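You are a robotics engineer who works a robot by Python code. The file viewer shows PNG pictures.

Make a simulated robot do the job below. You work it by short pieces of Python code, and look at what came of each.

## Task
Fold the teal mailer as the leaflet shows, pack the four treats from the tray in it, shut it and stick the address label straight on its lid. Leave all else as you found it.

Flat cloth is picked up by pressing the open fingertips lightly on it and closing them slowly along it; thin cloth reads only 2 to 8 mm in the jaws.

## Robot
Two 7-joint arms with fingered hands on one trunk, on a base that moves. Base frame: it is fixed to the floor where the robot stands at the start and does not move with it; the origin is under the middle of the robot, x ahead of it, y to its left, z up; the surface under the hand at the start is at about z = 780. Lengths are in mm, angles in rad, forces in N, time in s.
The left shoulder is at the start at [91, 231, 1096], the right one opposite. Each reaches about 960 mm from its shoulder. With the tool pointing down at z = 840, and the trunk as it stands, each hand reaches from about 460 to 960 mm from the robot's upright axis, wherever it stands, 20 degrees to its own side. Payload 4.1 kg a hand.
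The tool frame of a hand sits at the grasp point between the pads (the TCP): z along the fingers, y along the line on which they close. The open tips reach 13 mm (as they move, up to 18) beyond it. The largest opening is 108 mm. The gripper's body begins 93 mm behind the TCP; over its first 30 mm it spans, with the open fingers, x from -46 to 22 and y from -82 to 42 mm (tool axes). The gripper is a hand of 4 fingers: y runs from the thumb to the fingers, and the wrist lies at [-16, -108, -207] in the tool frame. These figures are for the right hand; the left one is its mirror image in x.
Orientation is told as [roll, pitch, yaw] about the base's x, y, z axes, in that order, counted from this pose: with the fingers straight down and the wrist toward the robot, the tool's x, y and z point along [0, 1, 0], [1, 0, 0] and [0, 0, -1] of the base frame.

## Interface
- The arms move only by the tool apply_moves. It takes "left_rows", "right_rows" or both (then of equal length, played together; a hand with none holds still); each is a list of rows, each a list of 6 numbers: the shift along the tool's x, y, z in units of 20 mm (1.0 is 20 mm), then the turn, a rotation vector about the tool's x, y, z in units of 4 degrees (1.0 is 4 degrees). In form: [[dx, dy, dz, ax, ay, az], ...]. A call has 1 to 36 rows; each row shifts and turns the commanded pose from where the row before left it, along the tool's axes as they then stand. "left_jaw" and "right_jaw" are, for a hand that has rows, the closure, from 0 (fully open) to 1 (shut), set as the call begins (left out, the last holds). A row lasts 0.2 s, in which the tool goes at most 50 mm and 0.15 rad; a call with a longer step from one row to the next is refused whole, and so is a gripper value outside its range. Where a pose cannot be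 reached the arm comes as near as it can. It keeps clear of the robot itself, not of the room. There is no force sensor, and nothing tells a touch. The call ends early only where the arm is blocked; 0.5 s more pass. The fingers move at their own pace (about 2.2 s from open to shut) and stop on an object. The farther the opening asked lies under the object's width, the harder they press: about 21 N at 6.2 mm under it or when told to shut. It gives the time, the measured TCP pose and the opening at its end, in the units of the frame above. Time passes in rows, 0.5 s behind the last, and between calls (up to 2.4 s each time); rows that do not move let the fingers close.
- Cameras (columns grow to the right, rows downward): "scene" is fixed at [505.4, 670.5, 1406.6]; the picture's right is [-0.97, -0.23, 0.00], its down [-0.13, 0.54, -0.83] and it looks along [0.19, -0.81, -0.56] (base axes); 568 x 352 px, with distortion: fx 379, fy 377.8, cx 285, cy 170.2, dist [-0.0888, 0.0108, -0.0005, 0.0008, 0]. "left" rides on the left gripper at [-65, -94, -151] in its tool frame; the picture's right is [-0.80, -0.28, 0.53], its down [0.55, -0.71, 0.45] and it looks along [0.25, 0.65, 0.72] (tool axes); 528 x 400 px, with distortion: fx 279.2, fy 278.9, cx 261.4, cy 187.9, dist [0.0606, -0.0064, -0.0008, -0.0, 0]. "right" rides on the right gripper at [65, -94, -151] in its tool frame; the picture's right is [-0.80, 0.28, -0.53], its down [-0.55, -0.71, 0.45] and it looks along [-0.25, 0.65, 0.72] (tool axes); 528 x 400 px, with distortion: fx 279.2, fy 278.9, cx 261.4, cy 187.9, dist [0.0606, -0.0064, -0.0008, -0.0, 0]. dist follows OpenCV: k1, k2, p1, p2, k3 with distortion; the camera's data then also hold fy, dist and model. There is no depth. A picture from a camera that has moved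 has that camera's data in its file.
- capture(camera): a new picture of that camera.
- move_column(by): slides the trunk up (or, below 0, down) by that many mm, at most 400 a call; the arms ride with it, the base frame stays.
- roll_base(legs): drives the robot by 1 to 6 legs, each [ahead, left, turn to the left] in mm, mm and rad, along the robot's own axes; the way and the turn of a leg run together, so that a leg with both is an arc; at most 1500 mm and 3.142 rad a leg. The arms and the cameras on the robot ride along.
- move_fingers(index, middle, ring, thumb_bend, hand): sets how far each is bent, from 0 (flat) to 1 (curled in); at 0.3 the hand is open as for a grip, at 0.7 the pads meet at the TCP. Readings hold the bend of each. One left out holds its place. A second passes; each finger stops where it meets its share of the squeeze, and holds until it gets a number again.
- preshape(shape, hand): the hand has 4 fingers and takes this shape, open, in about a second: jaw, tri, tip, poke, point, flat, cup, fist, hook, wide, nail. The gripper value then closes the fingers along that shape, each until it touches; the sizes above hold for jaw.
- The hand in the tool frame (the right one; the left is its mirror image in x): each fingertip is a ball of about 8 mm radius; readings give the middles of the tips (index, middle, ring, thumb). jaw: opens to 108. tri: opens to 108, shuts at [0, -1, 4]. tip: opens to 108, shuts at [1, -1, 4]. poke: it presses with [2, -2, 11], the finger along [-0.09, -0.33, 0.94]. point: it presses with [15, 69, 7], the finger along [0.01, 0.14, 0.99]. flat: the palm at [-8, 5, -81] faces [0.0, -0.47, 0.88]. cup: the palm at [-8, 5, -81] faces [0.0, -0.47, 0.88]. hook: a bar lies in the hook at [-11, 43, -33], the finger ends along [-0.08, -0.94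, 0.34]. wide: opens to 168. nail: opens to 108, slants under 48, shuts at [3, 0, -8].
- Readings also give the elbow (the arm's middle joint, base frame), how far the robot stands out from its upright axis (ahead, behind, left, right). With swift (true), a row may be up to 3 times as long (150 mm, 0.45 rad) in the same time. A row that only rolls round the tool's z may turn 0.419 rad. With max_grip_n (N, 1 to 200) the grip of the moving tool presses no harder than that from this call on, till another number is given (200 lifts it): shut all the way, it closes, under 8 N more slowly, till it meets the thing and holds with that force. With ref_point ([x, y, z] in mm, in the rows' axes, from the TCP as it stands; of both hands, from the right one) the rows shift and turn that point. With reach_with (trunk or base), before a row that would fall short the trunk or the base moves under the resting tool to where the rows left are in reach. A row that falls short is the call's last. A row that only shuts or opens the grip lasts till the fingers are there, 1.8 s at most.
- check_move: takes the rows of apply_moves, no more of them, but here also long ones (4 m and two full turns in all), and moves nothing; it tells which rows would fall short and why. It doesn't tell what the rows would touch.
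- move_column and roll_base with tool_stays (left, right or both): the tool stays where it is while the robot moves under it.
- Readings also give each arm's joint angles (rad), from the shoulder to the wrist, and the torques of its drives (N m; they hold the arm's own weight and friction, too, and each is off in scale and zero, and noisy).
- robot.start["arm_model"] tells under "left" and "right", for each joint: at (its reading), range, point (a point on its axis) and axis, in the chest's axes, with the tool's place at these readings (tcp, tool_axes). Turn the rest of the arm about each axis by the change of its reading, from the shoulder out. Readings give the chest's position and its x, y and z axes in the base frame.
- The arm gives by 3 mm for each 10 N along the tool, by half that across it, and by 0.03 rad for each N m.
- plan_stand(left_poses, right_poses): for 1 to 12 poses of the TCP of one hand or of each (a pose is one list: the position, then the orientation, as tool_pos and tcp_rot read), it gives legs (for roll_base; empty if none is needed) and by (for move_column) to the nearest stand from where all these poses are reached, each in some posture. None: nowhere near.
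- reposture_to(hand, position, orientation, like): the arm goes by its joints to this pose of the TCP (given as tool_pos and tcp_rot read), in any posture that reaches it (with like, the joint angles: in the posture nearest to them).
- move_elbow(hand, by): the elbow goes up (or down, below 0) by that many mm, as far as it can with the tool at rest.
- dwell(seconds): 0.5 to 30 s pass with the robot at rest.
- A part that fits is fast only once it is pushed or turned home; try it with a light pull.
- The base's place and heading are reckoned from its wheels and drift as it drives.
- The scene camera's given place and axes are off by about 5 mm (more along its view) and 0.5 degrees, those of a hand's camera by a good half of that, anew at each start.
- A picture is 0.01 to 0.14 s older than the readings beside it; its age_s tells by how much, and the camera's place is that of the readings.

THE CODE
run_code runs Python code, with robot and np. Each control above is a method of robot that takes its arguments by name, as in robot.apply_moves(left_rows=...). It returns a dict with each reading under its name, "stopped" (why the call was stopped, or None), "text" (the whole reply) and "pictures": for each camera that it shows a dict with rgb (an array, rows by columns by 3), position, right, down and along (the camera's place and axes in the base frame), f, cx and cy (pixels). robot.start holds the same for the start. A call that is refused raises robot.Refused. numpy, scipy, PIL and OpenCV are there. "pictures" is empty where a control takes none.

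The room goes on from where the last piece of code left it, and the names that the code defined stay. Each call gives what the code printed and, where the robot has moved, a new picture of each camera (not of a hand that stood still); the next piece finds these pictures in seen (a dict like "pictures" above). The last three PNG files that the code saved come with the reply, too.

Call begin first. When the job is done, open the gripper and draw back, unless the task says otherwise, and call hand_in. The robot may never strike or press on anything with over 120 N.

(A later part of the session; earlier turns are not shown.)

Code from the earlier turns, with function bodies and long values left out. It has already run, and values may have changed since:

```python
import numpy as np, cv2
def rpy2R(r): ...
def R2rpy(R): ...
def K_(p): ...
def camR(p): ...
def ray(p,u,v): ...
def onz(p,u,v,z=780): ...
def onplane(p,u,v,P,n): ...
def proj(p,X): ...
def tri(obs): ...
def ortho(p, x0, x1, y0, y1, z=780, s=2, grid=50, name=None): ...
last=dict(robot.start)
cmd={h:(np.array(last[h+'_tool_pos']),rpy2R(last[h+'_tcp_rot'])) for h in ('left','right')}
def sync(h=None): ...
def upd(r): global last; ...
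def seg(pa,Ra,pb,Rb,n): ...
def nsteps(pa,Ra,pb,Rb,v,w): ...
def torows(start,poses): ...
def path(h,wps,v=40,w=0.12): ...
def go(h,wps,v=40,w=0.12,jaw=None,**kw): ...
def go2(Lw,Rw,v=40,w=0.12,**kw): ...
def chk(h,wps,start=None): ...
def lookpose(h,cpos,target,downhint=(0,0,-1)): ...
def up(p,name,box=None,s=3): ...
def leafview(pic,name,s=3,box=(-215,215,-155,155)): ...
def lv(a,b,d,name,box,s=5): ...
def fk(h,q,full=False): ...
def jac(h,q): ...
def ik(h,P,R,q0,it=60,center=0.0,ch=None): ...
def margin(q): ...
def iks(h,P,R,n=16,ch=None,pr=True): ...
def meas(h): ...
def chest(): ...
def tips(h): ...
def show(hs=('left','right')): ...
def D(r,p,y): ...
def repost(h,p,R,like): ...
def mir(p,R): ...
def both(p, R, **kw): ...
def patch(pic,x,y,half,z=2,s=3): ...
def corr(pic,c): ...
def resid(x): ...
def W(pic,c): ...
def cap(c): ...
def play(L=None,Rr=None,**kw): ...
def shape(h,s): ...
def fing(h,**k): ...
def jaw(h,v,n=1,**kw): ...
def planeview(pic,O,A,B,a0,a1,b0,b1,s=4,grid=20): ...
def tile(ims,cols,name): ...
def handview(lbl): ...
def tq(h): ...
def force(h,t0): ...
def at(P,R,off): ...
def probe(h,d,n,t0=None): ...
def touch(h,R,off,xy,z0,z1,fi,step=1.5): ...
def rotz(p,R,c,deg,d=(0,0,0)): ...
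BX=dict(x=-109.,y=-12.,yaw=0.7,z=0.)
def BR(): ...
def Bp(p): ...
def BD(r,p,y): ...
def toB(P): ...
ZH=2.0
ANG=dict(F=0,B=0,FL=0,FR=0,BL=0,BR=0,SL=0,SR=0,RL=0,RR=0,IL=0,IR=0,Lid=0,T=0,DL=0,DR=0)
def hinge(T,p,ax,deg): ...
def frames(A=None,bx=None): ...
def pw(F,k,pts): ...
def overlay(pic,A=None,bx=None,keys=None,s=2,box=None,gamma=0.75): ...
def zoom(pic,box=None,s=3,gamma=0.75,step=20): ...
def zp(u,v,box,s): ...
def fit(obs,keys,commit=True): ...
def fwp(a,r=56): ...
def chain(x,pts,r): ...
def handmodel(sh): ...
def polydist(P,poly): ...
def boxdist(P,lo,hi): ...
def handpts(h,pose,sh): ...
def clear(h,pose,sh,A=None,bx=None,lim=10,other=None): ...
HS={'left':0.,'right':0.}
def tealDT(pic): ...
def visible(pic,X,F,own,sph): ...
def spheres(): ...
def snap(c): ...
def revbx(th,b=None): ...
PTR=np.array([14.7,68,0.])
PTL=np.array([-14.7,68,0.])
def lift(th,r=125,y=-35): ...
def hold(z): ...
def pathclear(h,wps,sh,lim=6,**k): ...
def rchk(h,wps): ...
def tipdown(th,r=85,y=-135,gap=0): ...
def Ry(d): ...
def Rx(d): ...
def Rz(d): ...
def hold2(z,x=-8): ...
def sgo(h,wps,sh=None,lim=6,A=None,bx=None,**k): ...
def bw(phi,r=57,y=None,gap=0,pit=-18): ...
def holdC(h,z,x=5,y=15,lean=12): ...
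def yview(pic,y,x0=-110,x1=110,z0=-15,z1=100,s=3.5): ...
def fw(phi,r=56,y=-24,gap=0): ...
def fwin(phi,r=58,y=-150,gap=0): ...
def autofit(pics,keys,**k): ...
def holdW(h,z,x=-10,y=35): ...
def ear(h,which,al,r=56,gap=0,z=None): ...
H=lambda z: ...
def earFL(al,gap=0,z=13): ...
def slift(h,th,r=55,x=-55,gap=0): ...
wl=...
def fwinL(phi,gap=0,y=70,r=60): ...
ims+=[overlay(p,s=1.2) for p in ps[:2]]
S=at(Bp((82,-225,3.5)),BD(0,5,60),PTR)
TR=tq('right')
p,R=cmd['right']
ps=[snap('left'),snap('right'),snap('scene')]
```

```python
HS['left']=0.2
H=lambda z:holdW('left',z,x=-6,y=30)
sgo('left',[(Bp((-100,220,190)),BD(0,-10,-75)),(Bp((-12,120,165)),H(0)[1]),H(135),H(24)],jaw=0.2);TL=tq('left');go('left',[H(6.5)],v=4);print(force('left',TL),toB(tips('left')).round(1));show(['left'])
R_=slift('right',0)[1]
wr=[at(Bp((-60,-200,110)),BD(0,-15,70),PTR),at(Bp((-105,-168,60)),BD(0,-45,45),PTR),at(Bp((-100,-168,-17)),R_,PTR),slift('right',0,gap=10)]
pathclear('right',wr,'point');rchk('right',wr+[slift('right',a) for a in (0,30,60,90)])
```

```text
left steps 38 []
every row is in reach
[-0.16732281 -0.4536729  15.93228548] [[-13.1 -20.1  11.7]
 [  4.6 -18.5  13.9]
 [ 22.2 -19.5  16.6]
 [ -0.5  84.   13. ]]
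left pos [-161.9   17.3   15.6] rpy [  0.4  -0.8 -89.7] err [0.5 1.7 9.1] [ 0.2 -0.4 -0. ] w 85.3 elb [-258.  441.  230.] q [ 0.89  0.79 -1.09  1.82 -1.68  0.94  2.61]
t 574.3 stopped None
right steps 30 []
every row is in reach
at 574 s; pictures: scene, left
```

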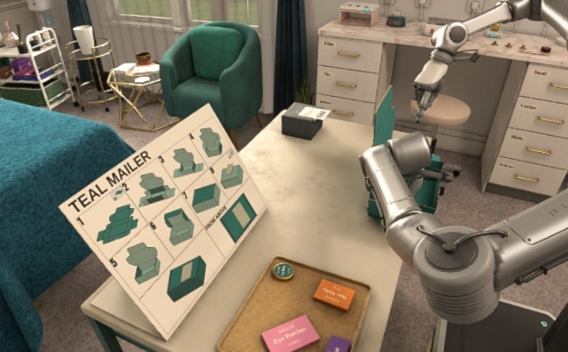

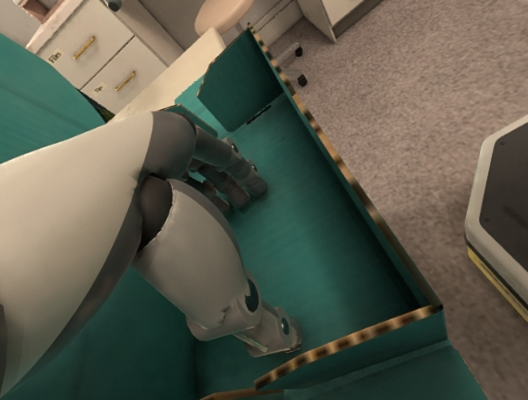

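```python
go('right',wr[:-1],v=25);go('right',[wr[-1]],v=8);show(['right'])
go('right',[slift('right',a) for a in list(np.arange(0,91,5))+[92]],v=8)
ANG['SR']=89;ps=[snap('left'),snap('right')];ims=[overlay(p,s=1.2) for p in ps]
go('right',[slift('right',a) for a in np.arange(85,39,-5)],v=8)
sgo('right',[at(Bp((-110,-180,50)),BD(0,-45,45),PTR),at(Bp((-100,-250,130)),BD(0,-35,75),PTR)],A=dict(SR=55))
shape('right','jaw');upd(robot.dwell(seconds=1.5));HS['right']=0.
ANG['SR']=54;ps=[snap('left'),snap('right')];autofit(ps,['x','y','yaw','SR','F','B'],nst=3);ims+=[overlay(p,s=1.2) for p in ps[:2]]
tile(ims,2,'a.png')
```

```text
right pos [-232.6 -212.6  -75.1] rpy [ -0.4 -62.   34.8] err [-1.1 -0.2  1.4] [-0.2 -0.1  0. ] w 103.9 elb [-715. -428.   66.] q [-0.46  0.57 -0.5   1.85  0.02  0.58  0.23]
t 580.1 stopped None
right steps 17 []
every row is in reach
{'x': -154.7, 'y': -15.5, 'yaw': -0.7, 'SR': 55.3, 'F': 87.9, 'B': 84.9} n 418 inl 0.62
at 592 s; pictures: scene, right, a.png
```

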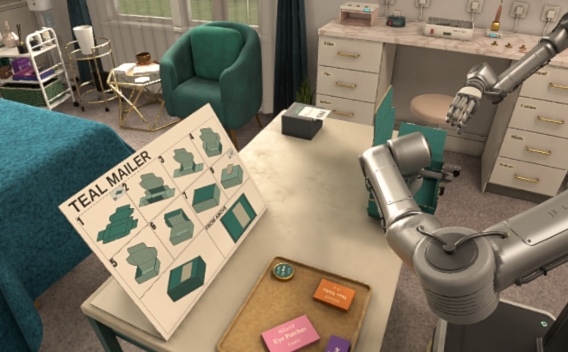

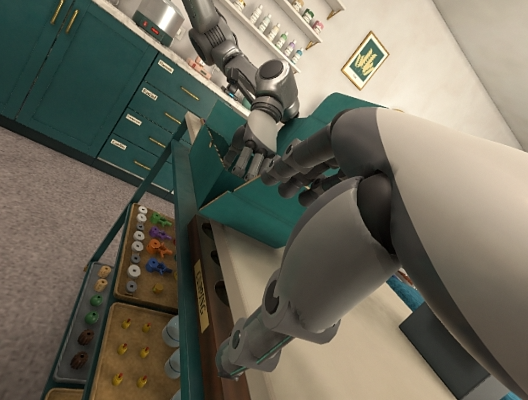

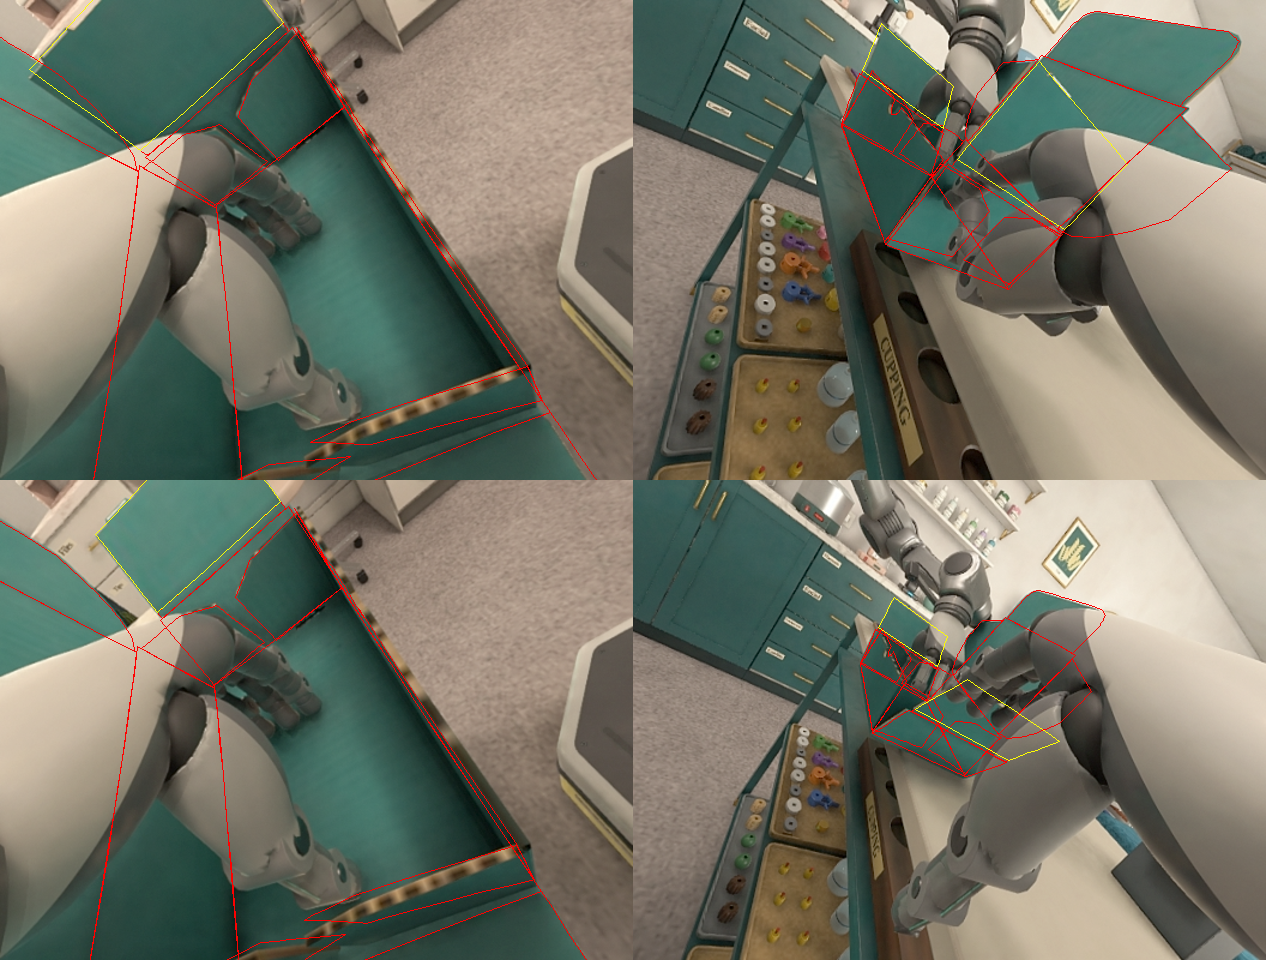

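```python
def rollpose(h,S,psi,r=50,gap=0,x=-8):
    s=1 if h=='left' else -1;k='L' if s>0 else 'R'
    A={'S'+k:S,'R'+k:psi/2,'I'+k:psi/2}
    F=frames(A,dict(x=0,y=0,yaw=0,z=0))
    Pf=pw(F,'I'+k,[(0,s*(190.5+r),-(9.5+gap))])[0]
    Pt=np.array([0,s*123.5,np.interp(psi,[80,120,150,180],[50,42,34,26])])
    v=Pf-Pt;d=np.linalg.norm(v);sl=np.degrees(np.arctan2(v[2],abs(v[1])))
    if psi<85:
        d=80;sl=np.interp(psi,[0,25,85],[np.interp(S,[55,80],[42,48]),48,32])
    j=float(np.clip((122-d)/105,0,1));It=np.array([0,61.5-53*j,4.])
    R=BD(0,-sl,-s*90)
    return (Bp(Pf+[x,0,0])-R@It,R),j,A
HB=lambda h,z:holdW(h,z,x=-6,y=50)
print(clear('left',HB('left',15),0.4,lim=6))
SEQ=[(55,0),(65,3),(75,10),(85,18),(90,28),(90,45),(90,60),(90,75),(90,90),(90,105),(90,120),(90,135),(90,150),(90,165),(90,180)]
for S,psi in SEQ:
    P,j,A=rollpose('right',S,psi);print(S,psi,round(j,2),toB(P[0]).round(),clear('right',P,j,A,lim=5,other=(HB('left',15),0.4)),'| L',clear('left',HB('left',15),0.4,A,lim=3))
```

```text
thumb/FL:-4 index/base:0 middle/base:0 thumb/base:0 thumb/BL:3 thumb/table:3 index/table:4 middle/table:4 ring/base:4
55 0 0.4 [  -8. -227.   77.] middle/IR:-10 ring/IR:-9 index/IR:0 | L thumb/FL:-4 index/base:0 middle/base:0 thumb/base:0
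65 3 0.4 [  -8. -205.   89.] middle/IR:-5 ring/IR:-3 index/IR:0 | L thumb/FL:-4 index/base:0 middle/base:0 thumb/base:0
75 10 0.4 [  -8. -177.   99.] index/IR:0 middle/IR:0 ring/IR:3 | L thumb/FL:-4 index/base:0 middle/base:0 thumb/base:0
85 18 0.4 [  -8. -147.  102.] index/IR:0 middle/IR:0 ring/IR:3 | L thumb/FL:-4 index/base:0 middle/base:0 thumb/base:0
90 28 0.4 [  -8. -127.  101.] index/IR:0 middle/IR:0 ring/IR:4 | L thumb/FL:-4 index/base:0 middle/base:0 thumb/base:0
90 45 0.4 [  -8. -115.   96.] index/IR:0 middle/IR:0 ring/IR:4 | L thumb/FL:-4 index/base:0 middle/base:0 thumb/base:0
90 60 0.4 [  -8. -106.   89.] index/IR:0 middle/IR:0 ring/IR:4 | L thumb/FL:-4 index/base:0 middle/base:0 thumb/base:0
90 75 0.4 [ -8. -99.  80.] index/IR:0 middle/IR:0 ring/IR:4 | L thumb/FL:-4 index/base:0 middle/base:0 thumb/base:0
90 90 0.45 [ -8. -94.  71.] index/IR:0 middle/IR:0 thumb/SR:1 ring/IR:3 | L thumb/FL:-4 index/base:0 middle/base:0 thumb/base:0
90 105 0.48 [ -8. -93.  63.] index/IR:0 middle/IR:0 thumb/SR:1 ring/IR:3 | L thumb/FL:-4 index/base:0 middle/base:0 thumb/base:0
90 120 0.54 [ -8. -93.  54.] index/IR:0 middle/IR:0 thumb/SR:0 ring/IR:3 | L thumb/FL:-4 index/base:0 middle/base:0 thumb/base:0
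90 135 0.61 [ -8. -95.  46.] index/IR:0 middle/IR:0 thumb/SR:0 ring/IR:2 | L thumb/FL:-4 index/base:0 middle/base:0 thumb/base:0
90 150 0.69 [ -8. -99.  39.] index/IR:0 middle/IR:0 thumb/SR:0 ring/IR:2 | L thumb/FL:-4 index/base:0 middle/base:0 thumb/base:0
90 165 0.8 [  -8. -104.   33.] index/IR:0 middle/IR:0 thumb/SR:0 ring/IR:1 | L thumb/FL:-4 index/base:0 middle/base:0 thumb/base:0
90 180 0.92 [  -8. -110.   28.] index/FR:-3 middle/BR:-1 middle/FR:-1 index/IR:0 middle/IR:0 ring/BR:0 ring/IR:0 thumb/SR:0 | L thumb/FL:-4 index/base:0 middle/base:0 thumb/base:0
at 592 s; pictures: none, as the robot has not moved
```

```python
def rollpose(h,S,psi,r=None,gap=0,x=-8,dy=0,dz=0):
    s=1 if h=='left' else -1;k='L' if s>0 else 'R'
    if r is None: r=np.interp(psi,[0,30,60],[60,56,50])
    A={'S'+k:S,'R'+k:psi/2,'I'+k:psi/2}
    F=frames(A,dict(x=0,y=0,yaw=0,z=0))
    Pf=pw(F,'I'+k,[(0,s*(190.5+r),-(9.5+gap))])[0]
    Pt=np.array([0,s*123.,np.interp(psi,[80,120,150,180],[50,42,34,26])])
    v=Pf-Pt;d=np.linalg.norm(v);sl=np.degrees(np.arctan2(v[2],abs(v[1])))
    if psi<85:
        d=80;sl=np.interp(psi,[0,25,85],[52,48,32])
    j=float(np.clip((122-d)/105,0,1));It=np.array([0,61.5-53*j,4.])
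    R=BD(0,-sl,-s*90)
    return (Bp(Pf+[x,dy,dz])-R@It,R),j,A
HB=lambda h,z:holdW(h,z,x=-6,y=46)
go('left',[H(28)],v=6);jaw('left',0.42);HS['left']=0.42;go('left',[HB('left',24)],v=8);TL=tq('left');go('left',[HB('left',7)],v=4);print(force('left',TL),toB(tips('left')).round(1))
P,j,A=rollpose('right',55,0,gap=22);HS['right']=j
sgo('right',[(P[0]+[-70,-25,15],P[1]),P],jaw=j,v=25);rchk('right',[rollpose('right',*s)[0] for s in SEQ[::2]])
go('right',[rollpose('right',*s)[0] for s in SEQ[:7]],v=6);show(['right'])
ANG.update(SR=90,RR=30,IR=30);ps=[snap('left'),snap('right')];tile([overlay(p,s=1.4,keys=['base','SR','RR','IR','F','FR']) for p in ps],2,'a.png')
```

```text
[ 0.42229349  0.49311901 17.84821032] [[-14.5  10.   12.4]
 [  3.8   8.9  11.8]
 [ 21.5   7.9  16.8]
 [ -2.6  86.3  12.4]]
right steps 12 []
every row is in reach
every row is in reach
right pos [-164.9 -121.9   90. ] rpy [ -0.3 -39.   89.6] err [-0.9 -0.5  0.6] [ 0.3 -0.3  0. ] w 65.1 elb [-393. -565.  244.] q [ 0.58  1.15 -1.07  1.89 -0.44  0.67  1.33]
t 606.5 stopped None
at 607 s; pictures: scene, right, left, a.png
```

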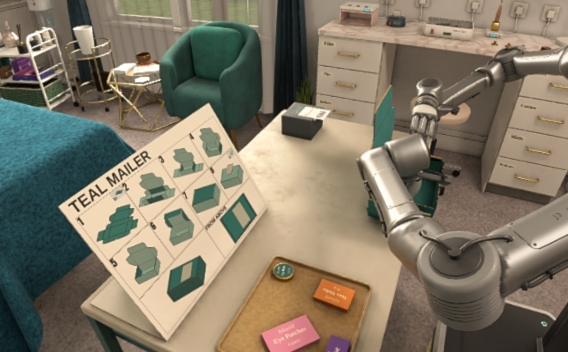

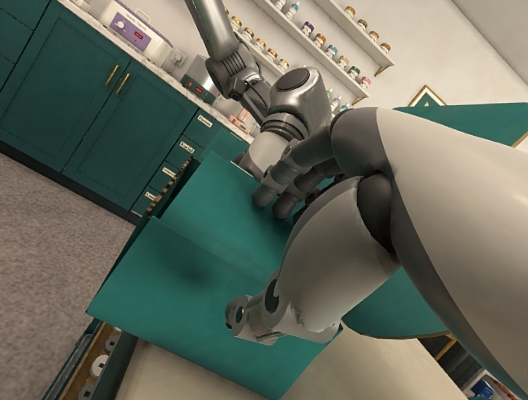

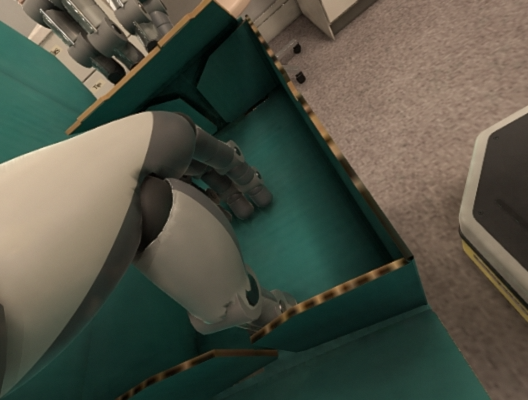

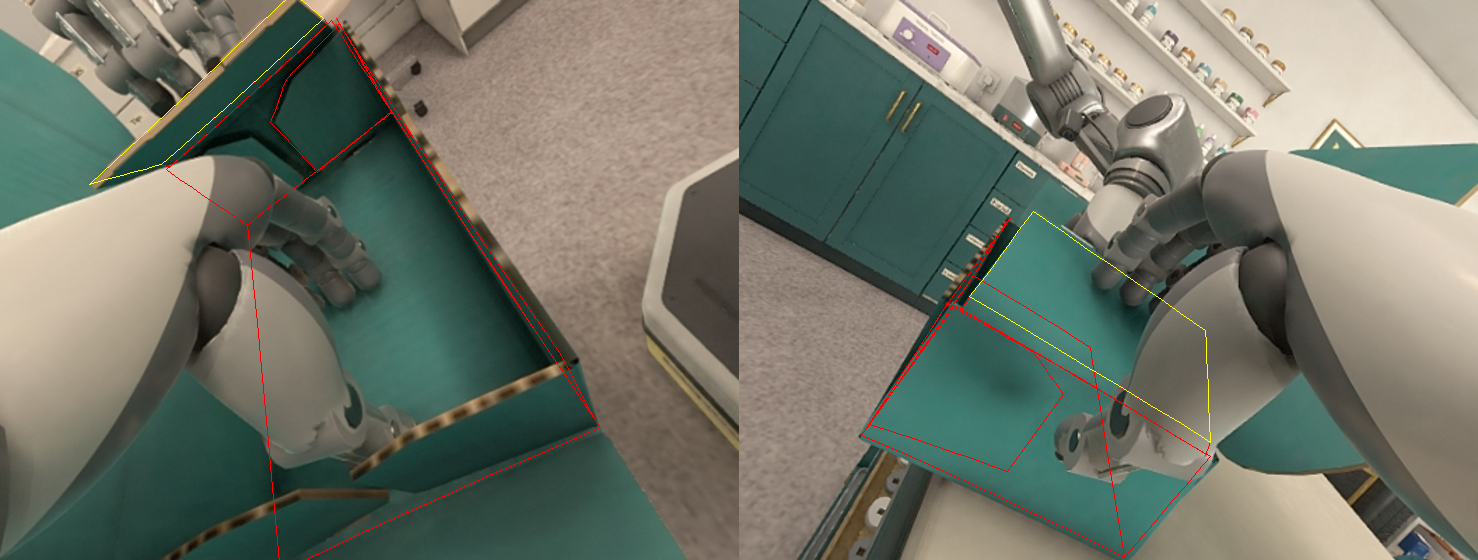

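```python
def rollstep(h,psi,**k):
    P,j,A=rollpose(h,90,psi,**k);HS[h]=j
    go(h,[P],v=5,jaw=j);ANG.update(A)
    print(psi,round(j,2),'w',last[h+'_grip_width'],'tips',toB(tips(h))[[0,3]].round(1).tolist(),'err',(meas(h)[0]-cmd[h][0]).round(1))
go('right',[rollpose('right',90,75)[0]],v=6)
for psi in (90,105,120,135): rollstep('right',psi)
ps=[snap('left'),snap('right')];tile([overlay(p,s=1.4,keys=['base','SR','RR','IR']) for p in ps],2,'a.png')
```

```text
90 0.45 w 61.2 tips [[-15.1, -56.8, 85.5], [-3.3, -125.5, 45.9]] err [ 0.7  1.2 -1.4]
105 0.49 w 54.5 tips [[-17.1, -57.8, 74.1], [-5.0, -122.1, 46.1]] err [-0.1  1.   0.6]
120 0.54 w 46.2 tips [[-17.6, -61.0, 58.5], [-5.1, -120.8, 43.2]] err [-0.   0.3 -0.2]
135 0.61 w 41.9 tips [[-17.1, -66.2, 46.7], [-5.9, -119.2, 41.4]] err [0.  1.6 0.9]
at 612 s; pictures: scene, right, a.png
```

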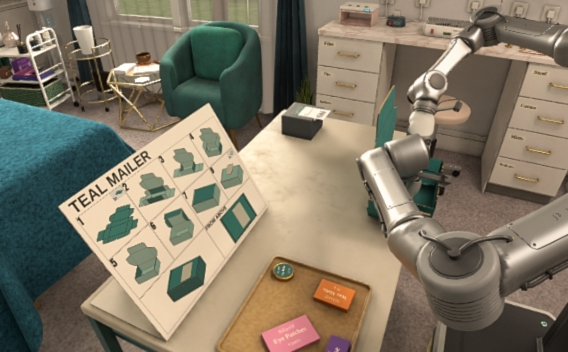

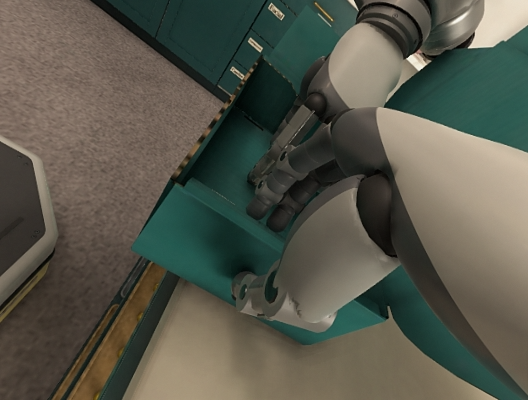

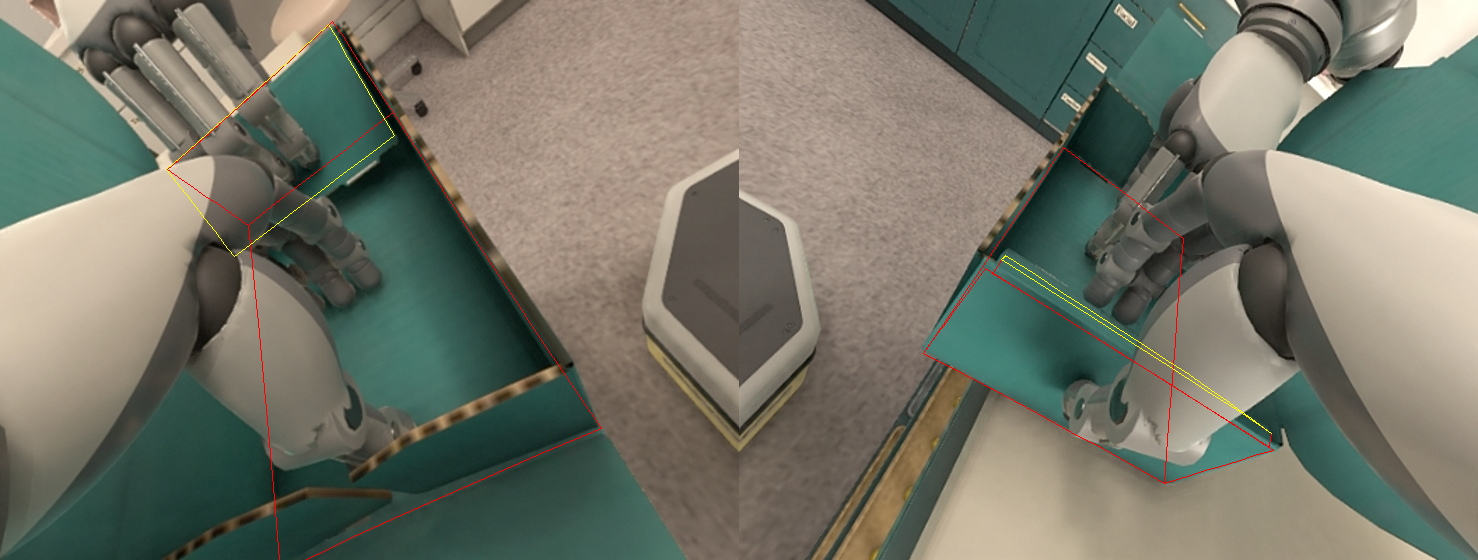

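```python
for psi in (150,158,166): rollstep('right',psi)
ps=[snap('left'),snap('right')];tile([zoom(ps[0],(160,0,360,160),4),zoom(ps[1],(110,120,330,320),3.2)],2,'a.png')
```

```text
150 0.7 w 33.1 tips [[-16.9, -76.7, 34.9], [-7.7, -120.8, 36.0]] err [-0.9 -0.1  0.1]
158 0.75 w 28.1 tips [[-16.9, -83.8, 33.4], [-7.9, -119.2, 35.1]] err [-0.4  0.2  1.1]
166 0.81 w 25.7 tips [[-16.8, -83.7, 31.8], [-8.1, -119.0, 35.7]] err [-0.1  2.6  3.7]
at 614 s; pictures: scene, right, a.png
```

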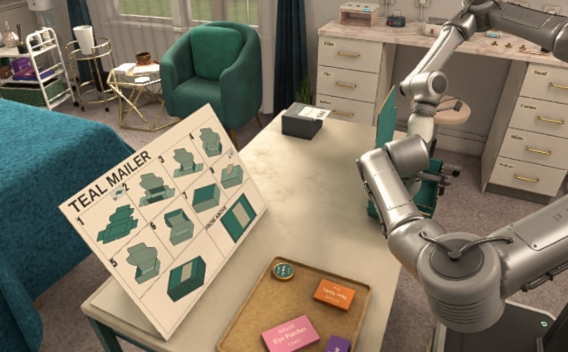

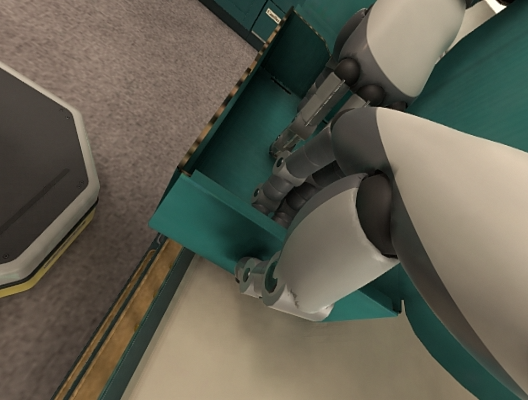

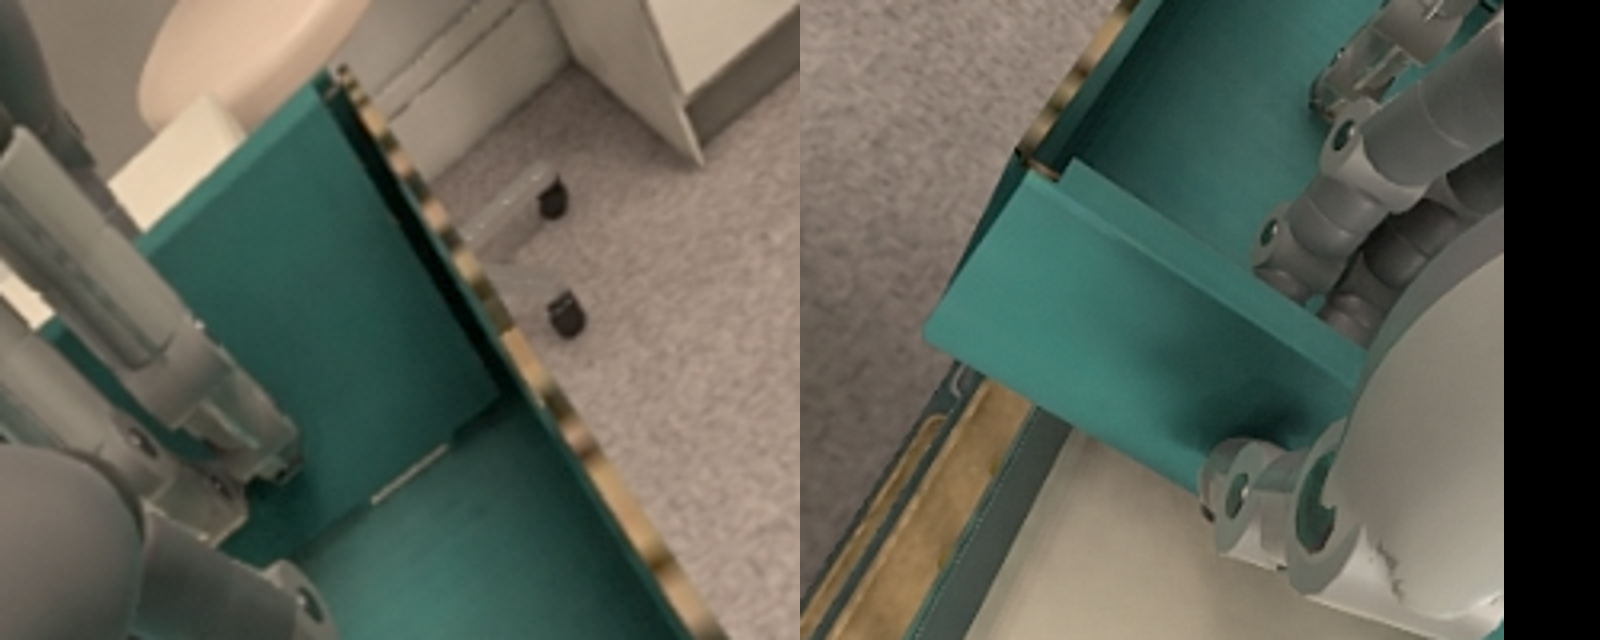

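```python
def pinchstep(h,j,y,z,pit,n=2):
    s=1 if h=='left' else -1
    go(h,[(Bp((-8,s*y,z)),BD(0,pit,-s*90))],v=3,jaw=j);upd(robot.dwell(seconds=0.5));HS[h]=j
    print(j,'w',last[h+'_grip_width'],'tips',toB(tips(h)).round(1).tolist(),'err',(meas(h)[0]-cmd[h][0]).round(1),np.degrees(R2rpy(meas(h)[1])).round(1))
print(toB(meas('right')[0]),np.degrees(R2rpy(meas('right')[1])))
pinchstep('right',0.88,104,38,0)
ps=[snap('left'),snap('right')];tile([zoom(ps[0],(160,0,360,160),4),zoom(ps[1],(110,120,330,320),3.2)],2,'a.png')
```

```text
[  -8.12391002 -101.90483482   36.3       ] [-0.11459156  2.97938053 88.98034558]
0.88 w 19.8 tips [[-16.4, -86.4, 32.5], [1.7, -85.8, 33.1], [19.5, -86.8, 38.0], [-7.7, -119.9, 35.4]] err [ 0.2  0.4 -1. ] [-0.1  0.1 89. ]
at 616 s; pictures: scene, right, a.png
```

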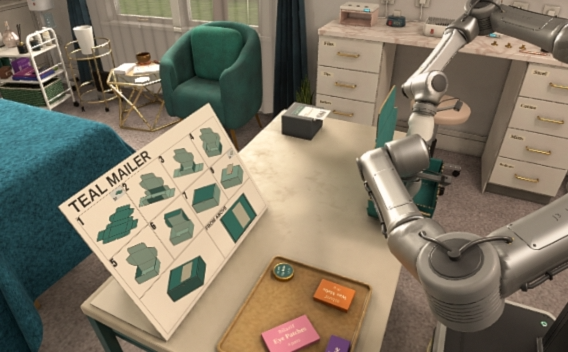

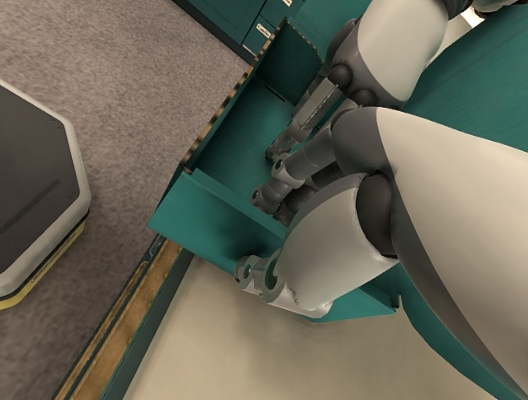

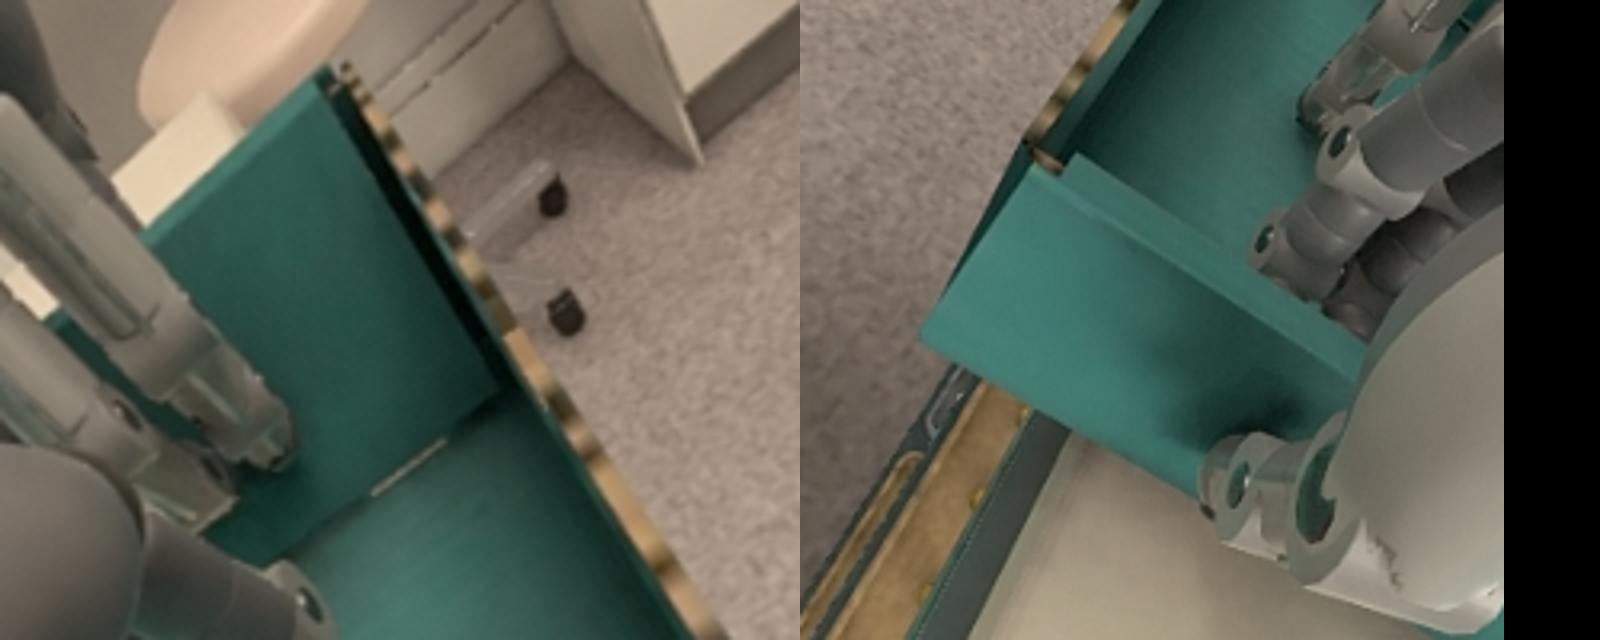

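```python
print(toB(onz(ps[0],160+410/4,468/4,5)),toB(onz(ps[0],160+503/4,392/4,6)))
pinchstep('right',0.70,98,38,0)
pinchstep('right',0.66,97,21,13)
ps=[snap('left'),snap('right')];tile([zoom(ps[0],(160,0,360,160),4),zoom(ps[1],(110,120,330,320),3.2)],2,'a.png')
```

```text
[-38.6469035  -81.33484272   5.        ] [-66.19476439 -81.53837505   6.        ]
0.7 w 31.9 tips [[-15.4, -83.2, 34.6], [3.0, -79.9, 35.2], [19.6, -79.6, 37.0], [-7.0, -120.0, 35.7]] err [ 0.2 -3.  -0.9] [-0.1  0.3 89.1]
0.66 w 35.8 tips [[-16.7, -75.4, 13.9], [1.3, -75.5, 12.5], [18.8, -74.4, 16.1], [-7.1, -121.2, 24.8]] err [-0.6 -0.1  0.3] [-0.3 13.1 89.1]
at 620 s; pictures: scene, right, a.png
```

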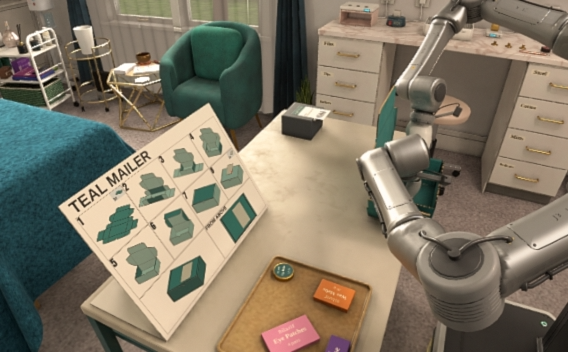

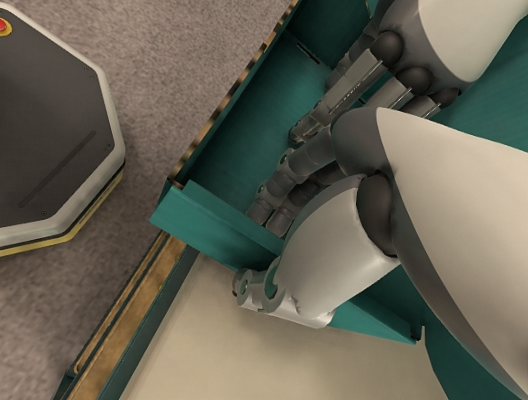

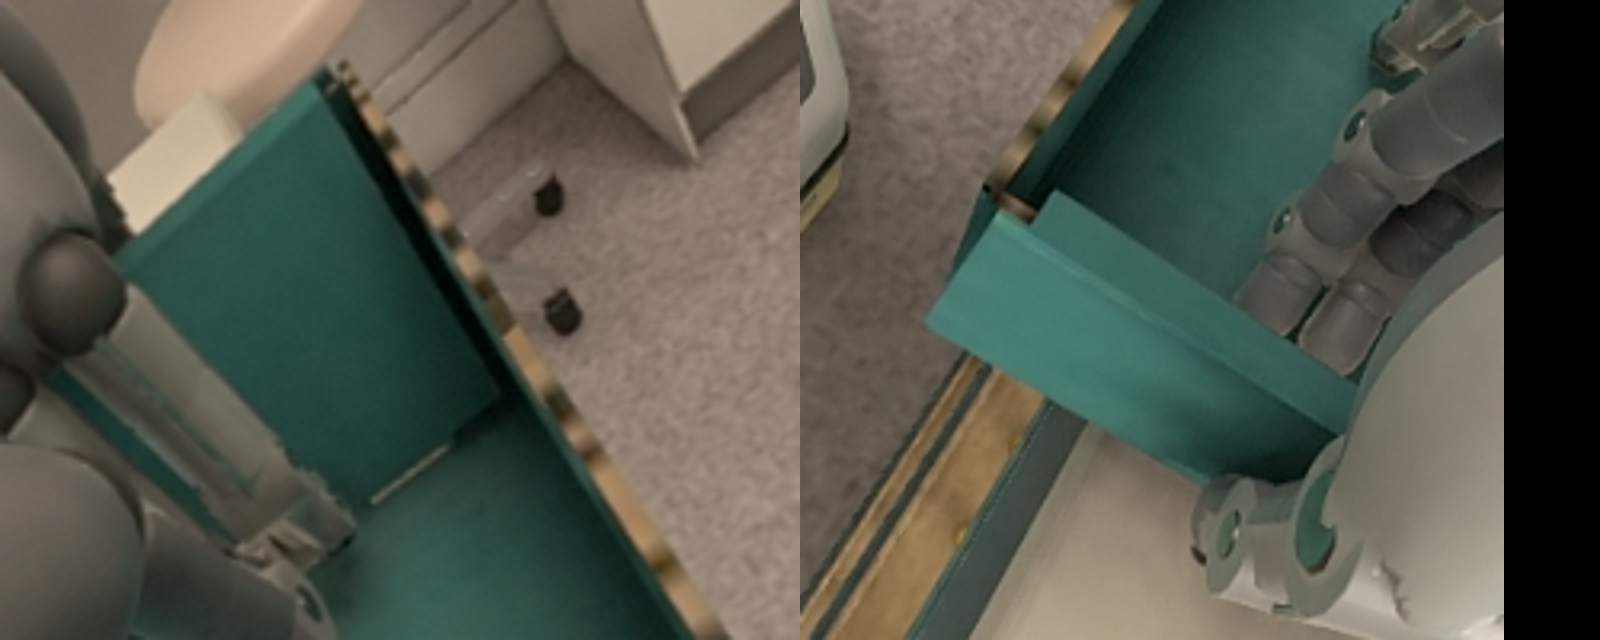

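```python
pinchstep('right',0.78,101,23,13)
pinchstep('right',0.92,105,24.5,13)
ps=[snap('left'),snap('right')];tile([zoom(ps[0],(160,0,360,160),4),zoom(ps[1],(110,120,330,320),3.2)],2,'a.png')
```

```text
0.78 w 25.6 tips [[-15.8, -82.3, 14.6], [0.9, -81.5, 14.5], [19.0, -82.1, 20.2], [-7.4, -119.0, 24.9]] err [0.1 1.2 0.1] [-0.3 13.1 89.2]
0.92 w 16.3 tips [[-16.1, -95.5, 17.2], [3.0, -93.8, 17.9], [19.8, -94.4, 20.9], [-7.4, -120.4, 24.0]] err [ 0.6 -1.7 -1.4] [-0.3 13.1 89.3]
at 623 s; pictures: scene, right, a.png
```

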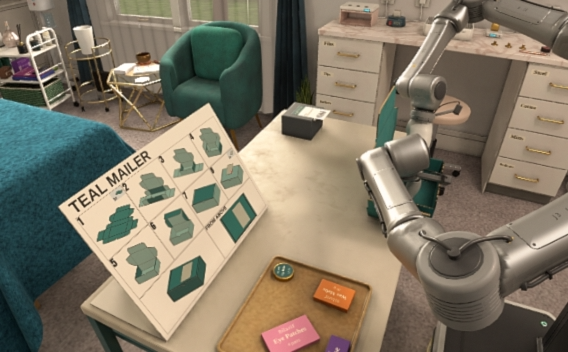

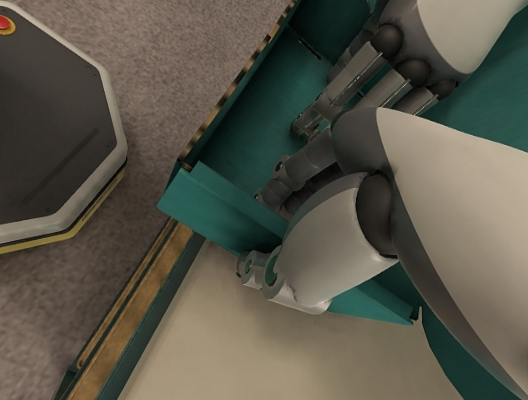

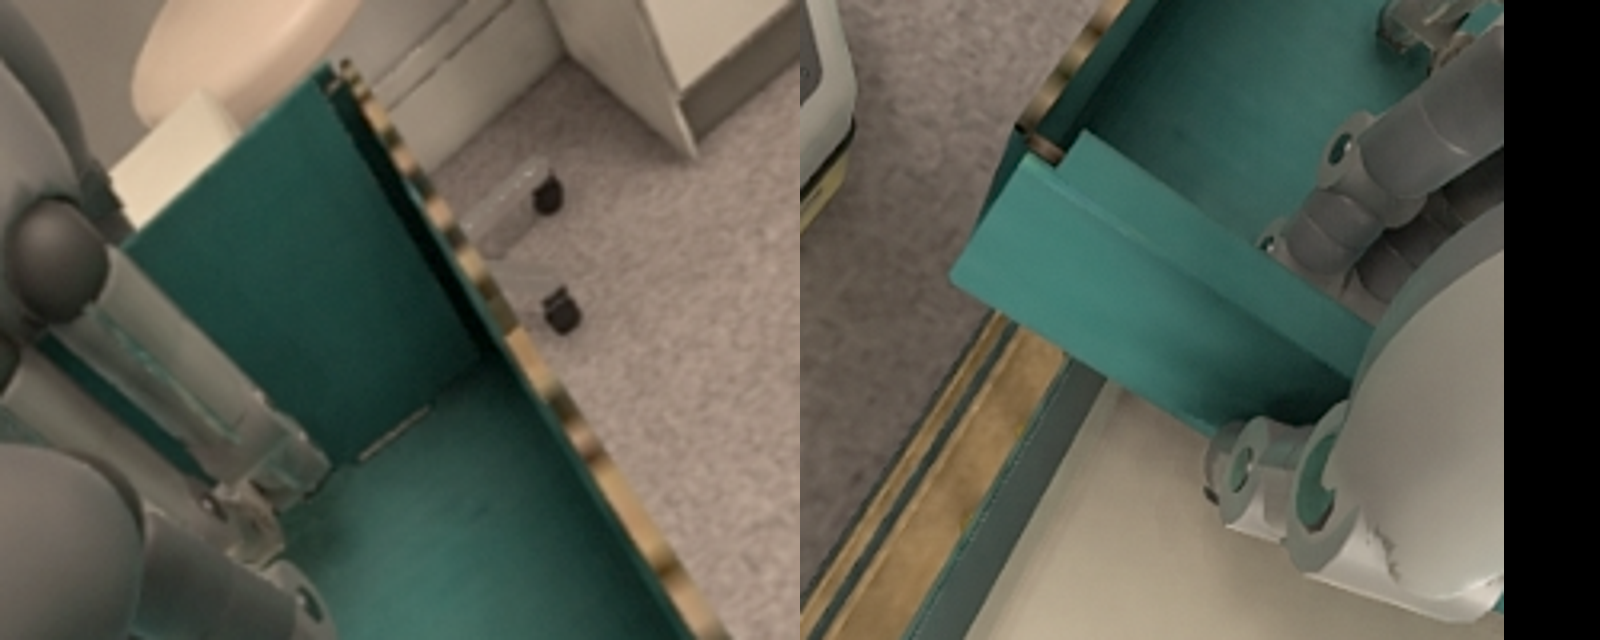

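```python
print(toB(onz(ps[0],160+393/4,433/4,5)))
pinchstep('right',1.0,109,24.5,13)
ps=[snap('left'),snap('right')];tile([zoom(ps[0],(160,0,360,160),4),zoom(ps[1],(110,120,330,320),3.2)],2,'a.png')
```

```text
[-38.6808851  -95.74974314   5.        ]
1.0 w 11.7 tips [[-16.5, -99.1, 17.9], [2.8, -98.4, 17.0], [19.9, -97.5, 20.8], [-9.2, -118.5, 22.9]] err [ 0.3  0.3 -1.9] [-0.4 13.1 89.1]
at 625 s; pictures: scene, right, a.png
```

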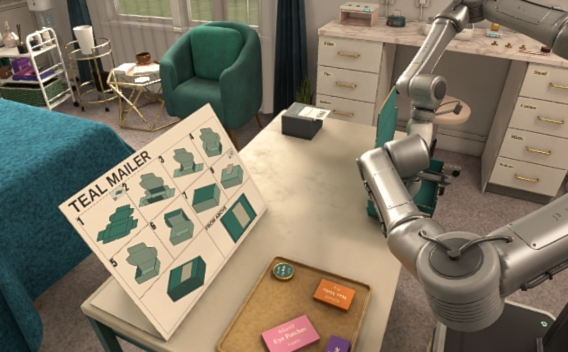

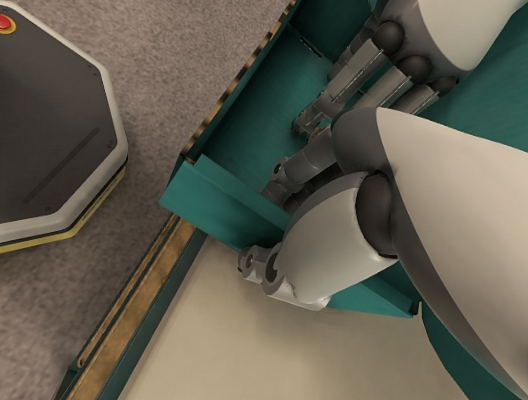

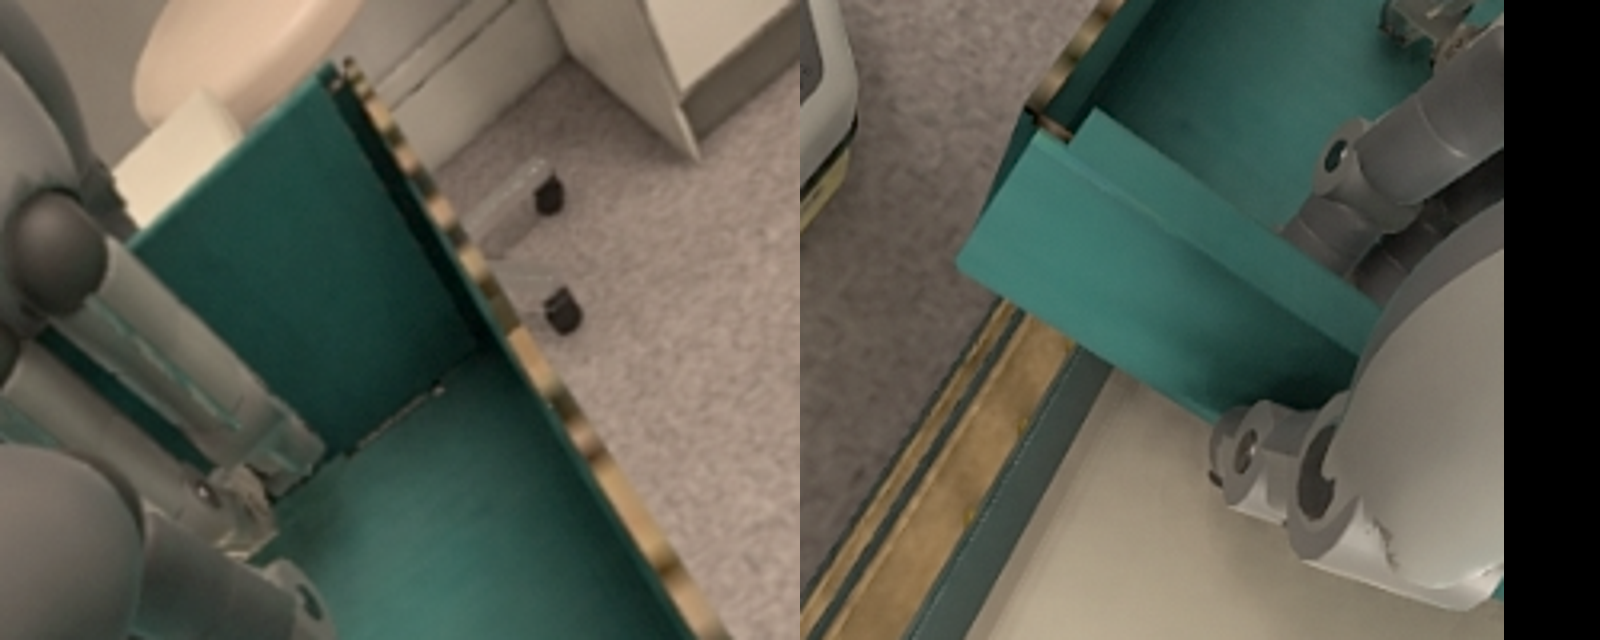

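```python
print(toB(onz(ps[0],160+392/4-.5,418/4-.5,5)),toB(onz(ps[0],160+440/4-.5,390/4-.5,3)))
q=dict(ps[0]);q['rgb']=(255*np.clip(q['rgb']/160.,0,1)**0.7).astype(np.uint8)
a=planeview(q,Bp((0,0,3)),-BR()[:,0],BR()[:,1],0,80,-130,-70,s=9,grid=10)
tile([a,zoom(q,(230,70,300,130),9,gamma=1)],2,'a.png')
```

```text
[ -39.71140174 -102.3087881     5.        ] [ -53.23791094 -102.06830378    3.        ]
at 625 s; pictures: a.png
```

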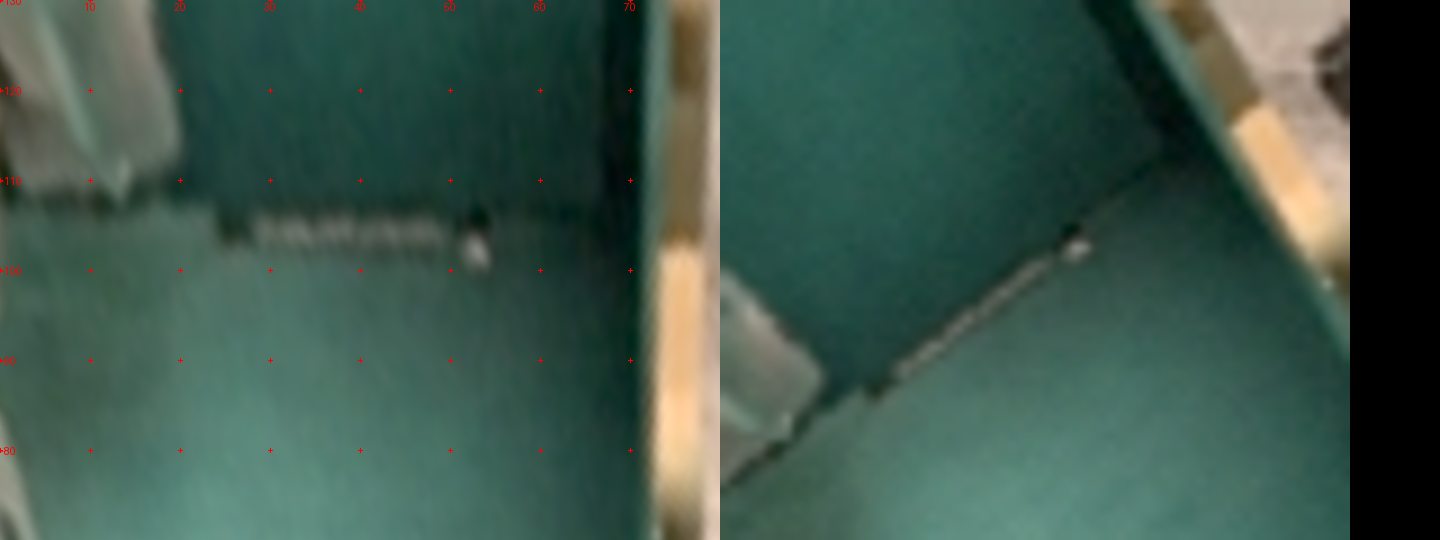

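```python
pinchstep('right',0.7,109,25,10)
ps=[snap('left'),snap('right')];tile([zoom(ps[0],(160,0,360,160),4,gamma=0.6),zoom(ps[1],(110,120,330,320),3.2)],2,'a.png')
```

```text
0.7 w 31.4 tips [[-16.2, -83.8, 17.2], [3.1, -83.9, 17.7], [20.2, -82.7, 20.9], [-4.4, -131.4, 26.9]] err [0.8 2.8 0.4] [-0.3 10.  89.2]
at 626 s; pictures: scene, right, a.png
```

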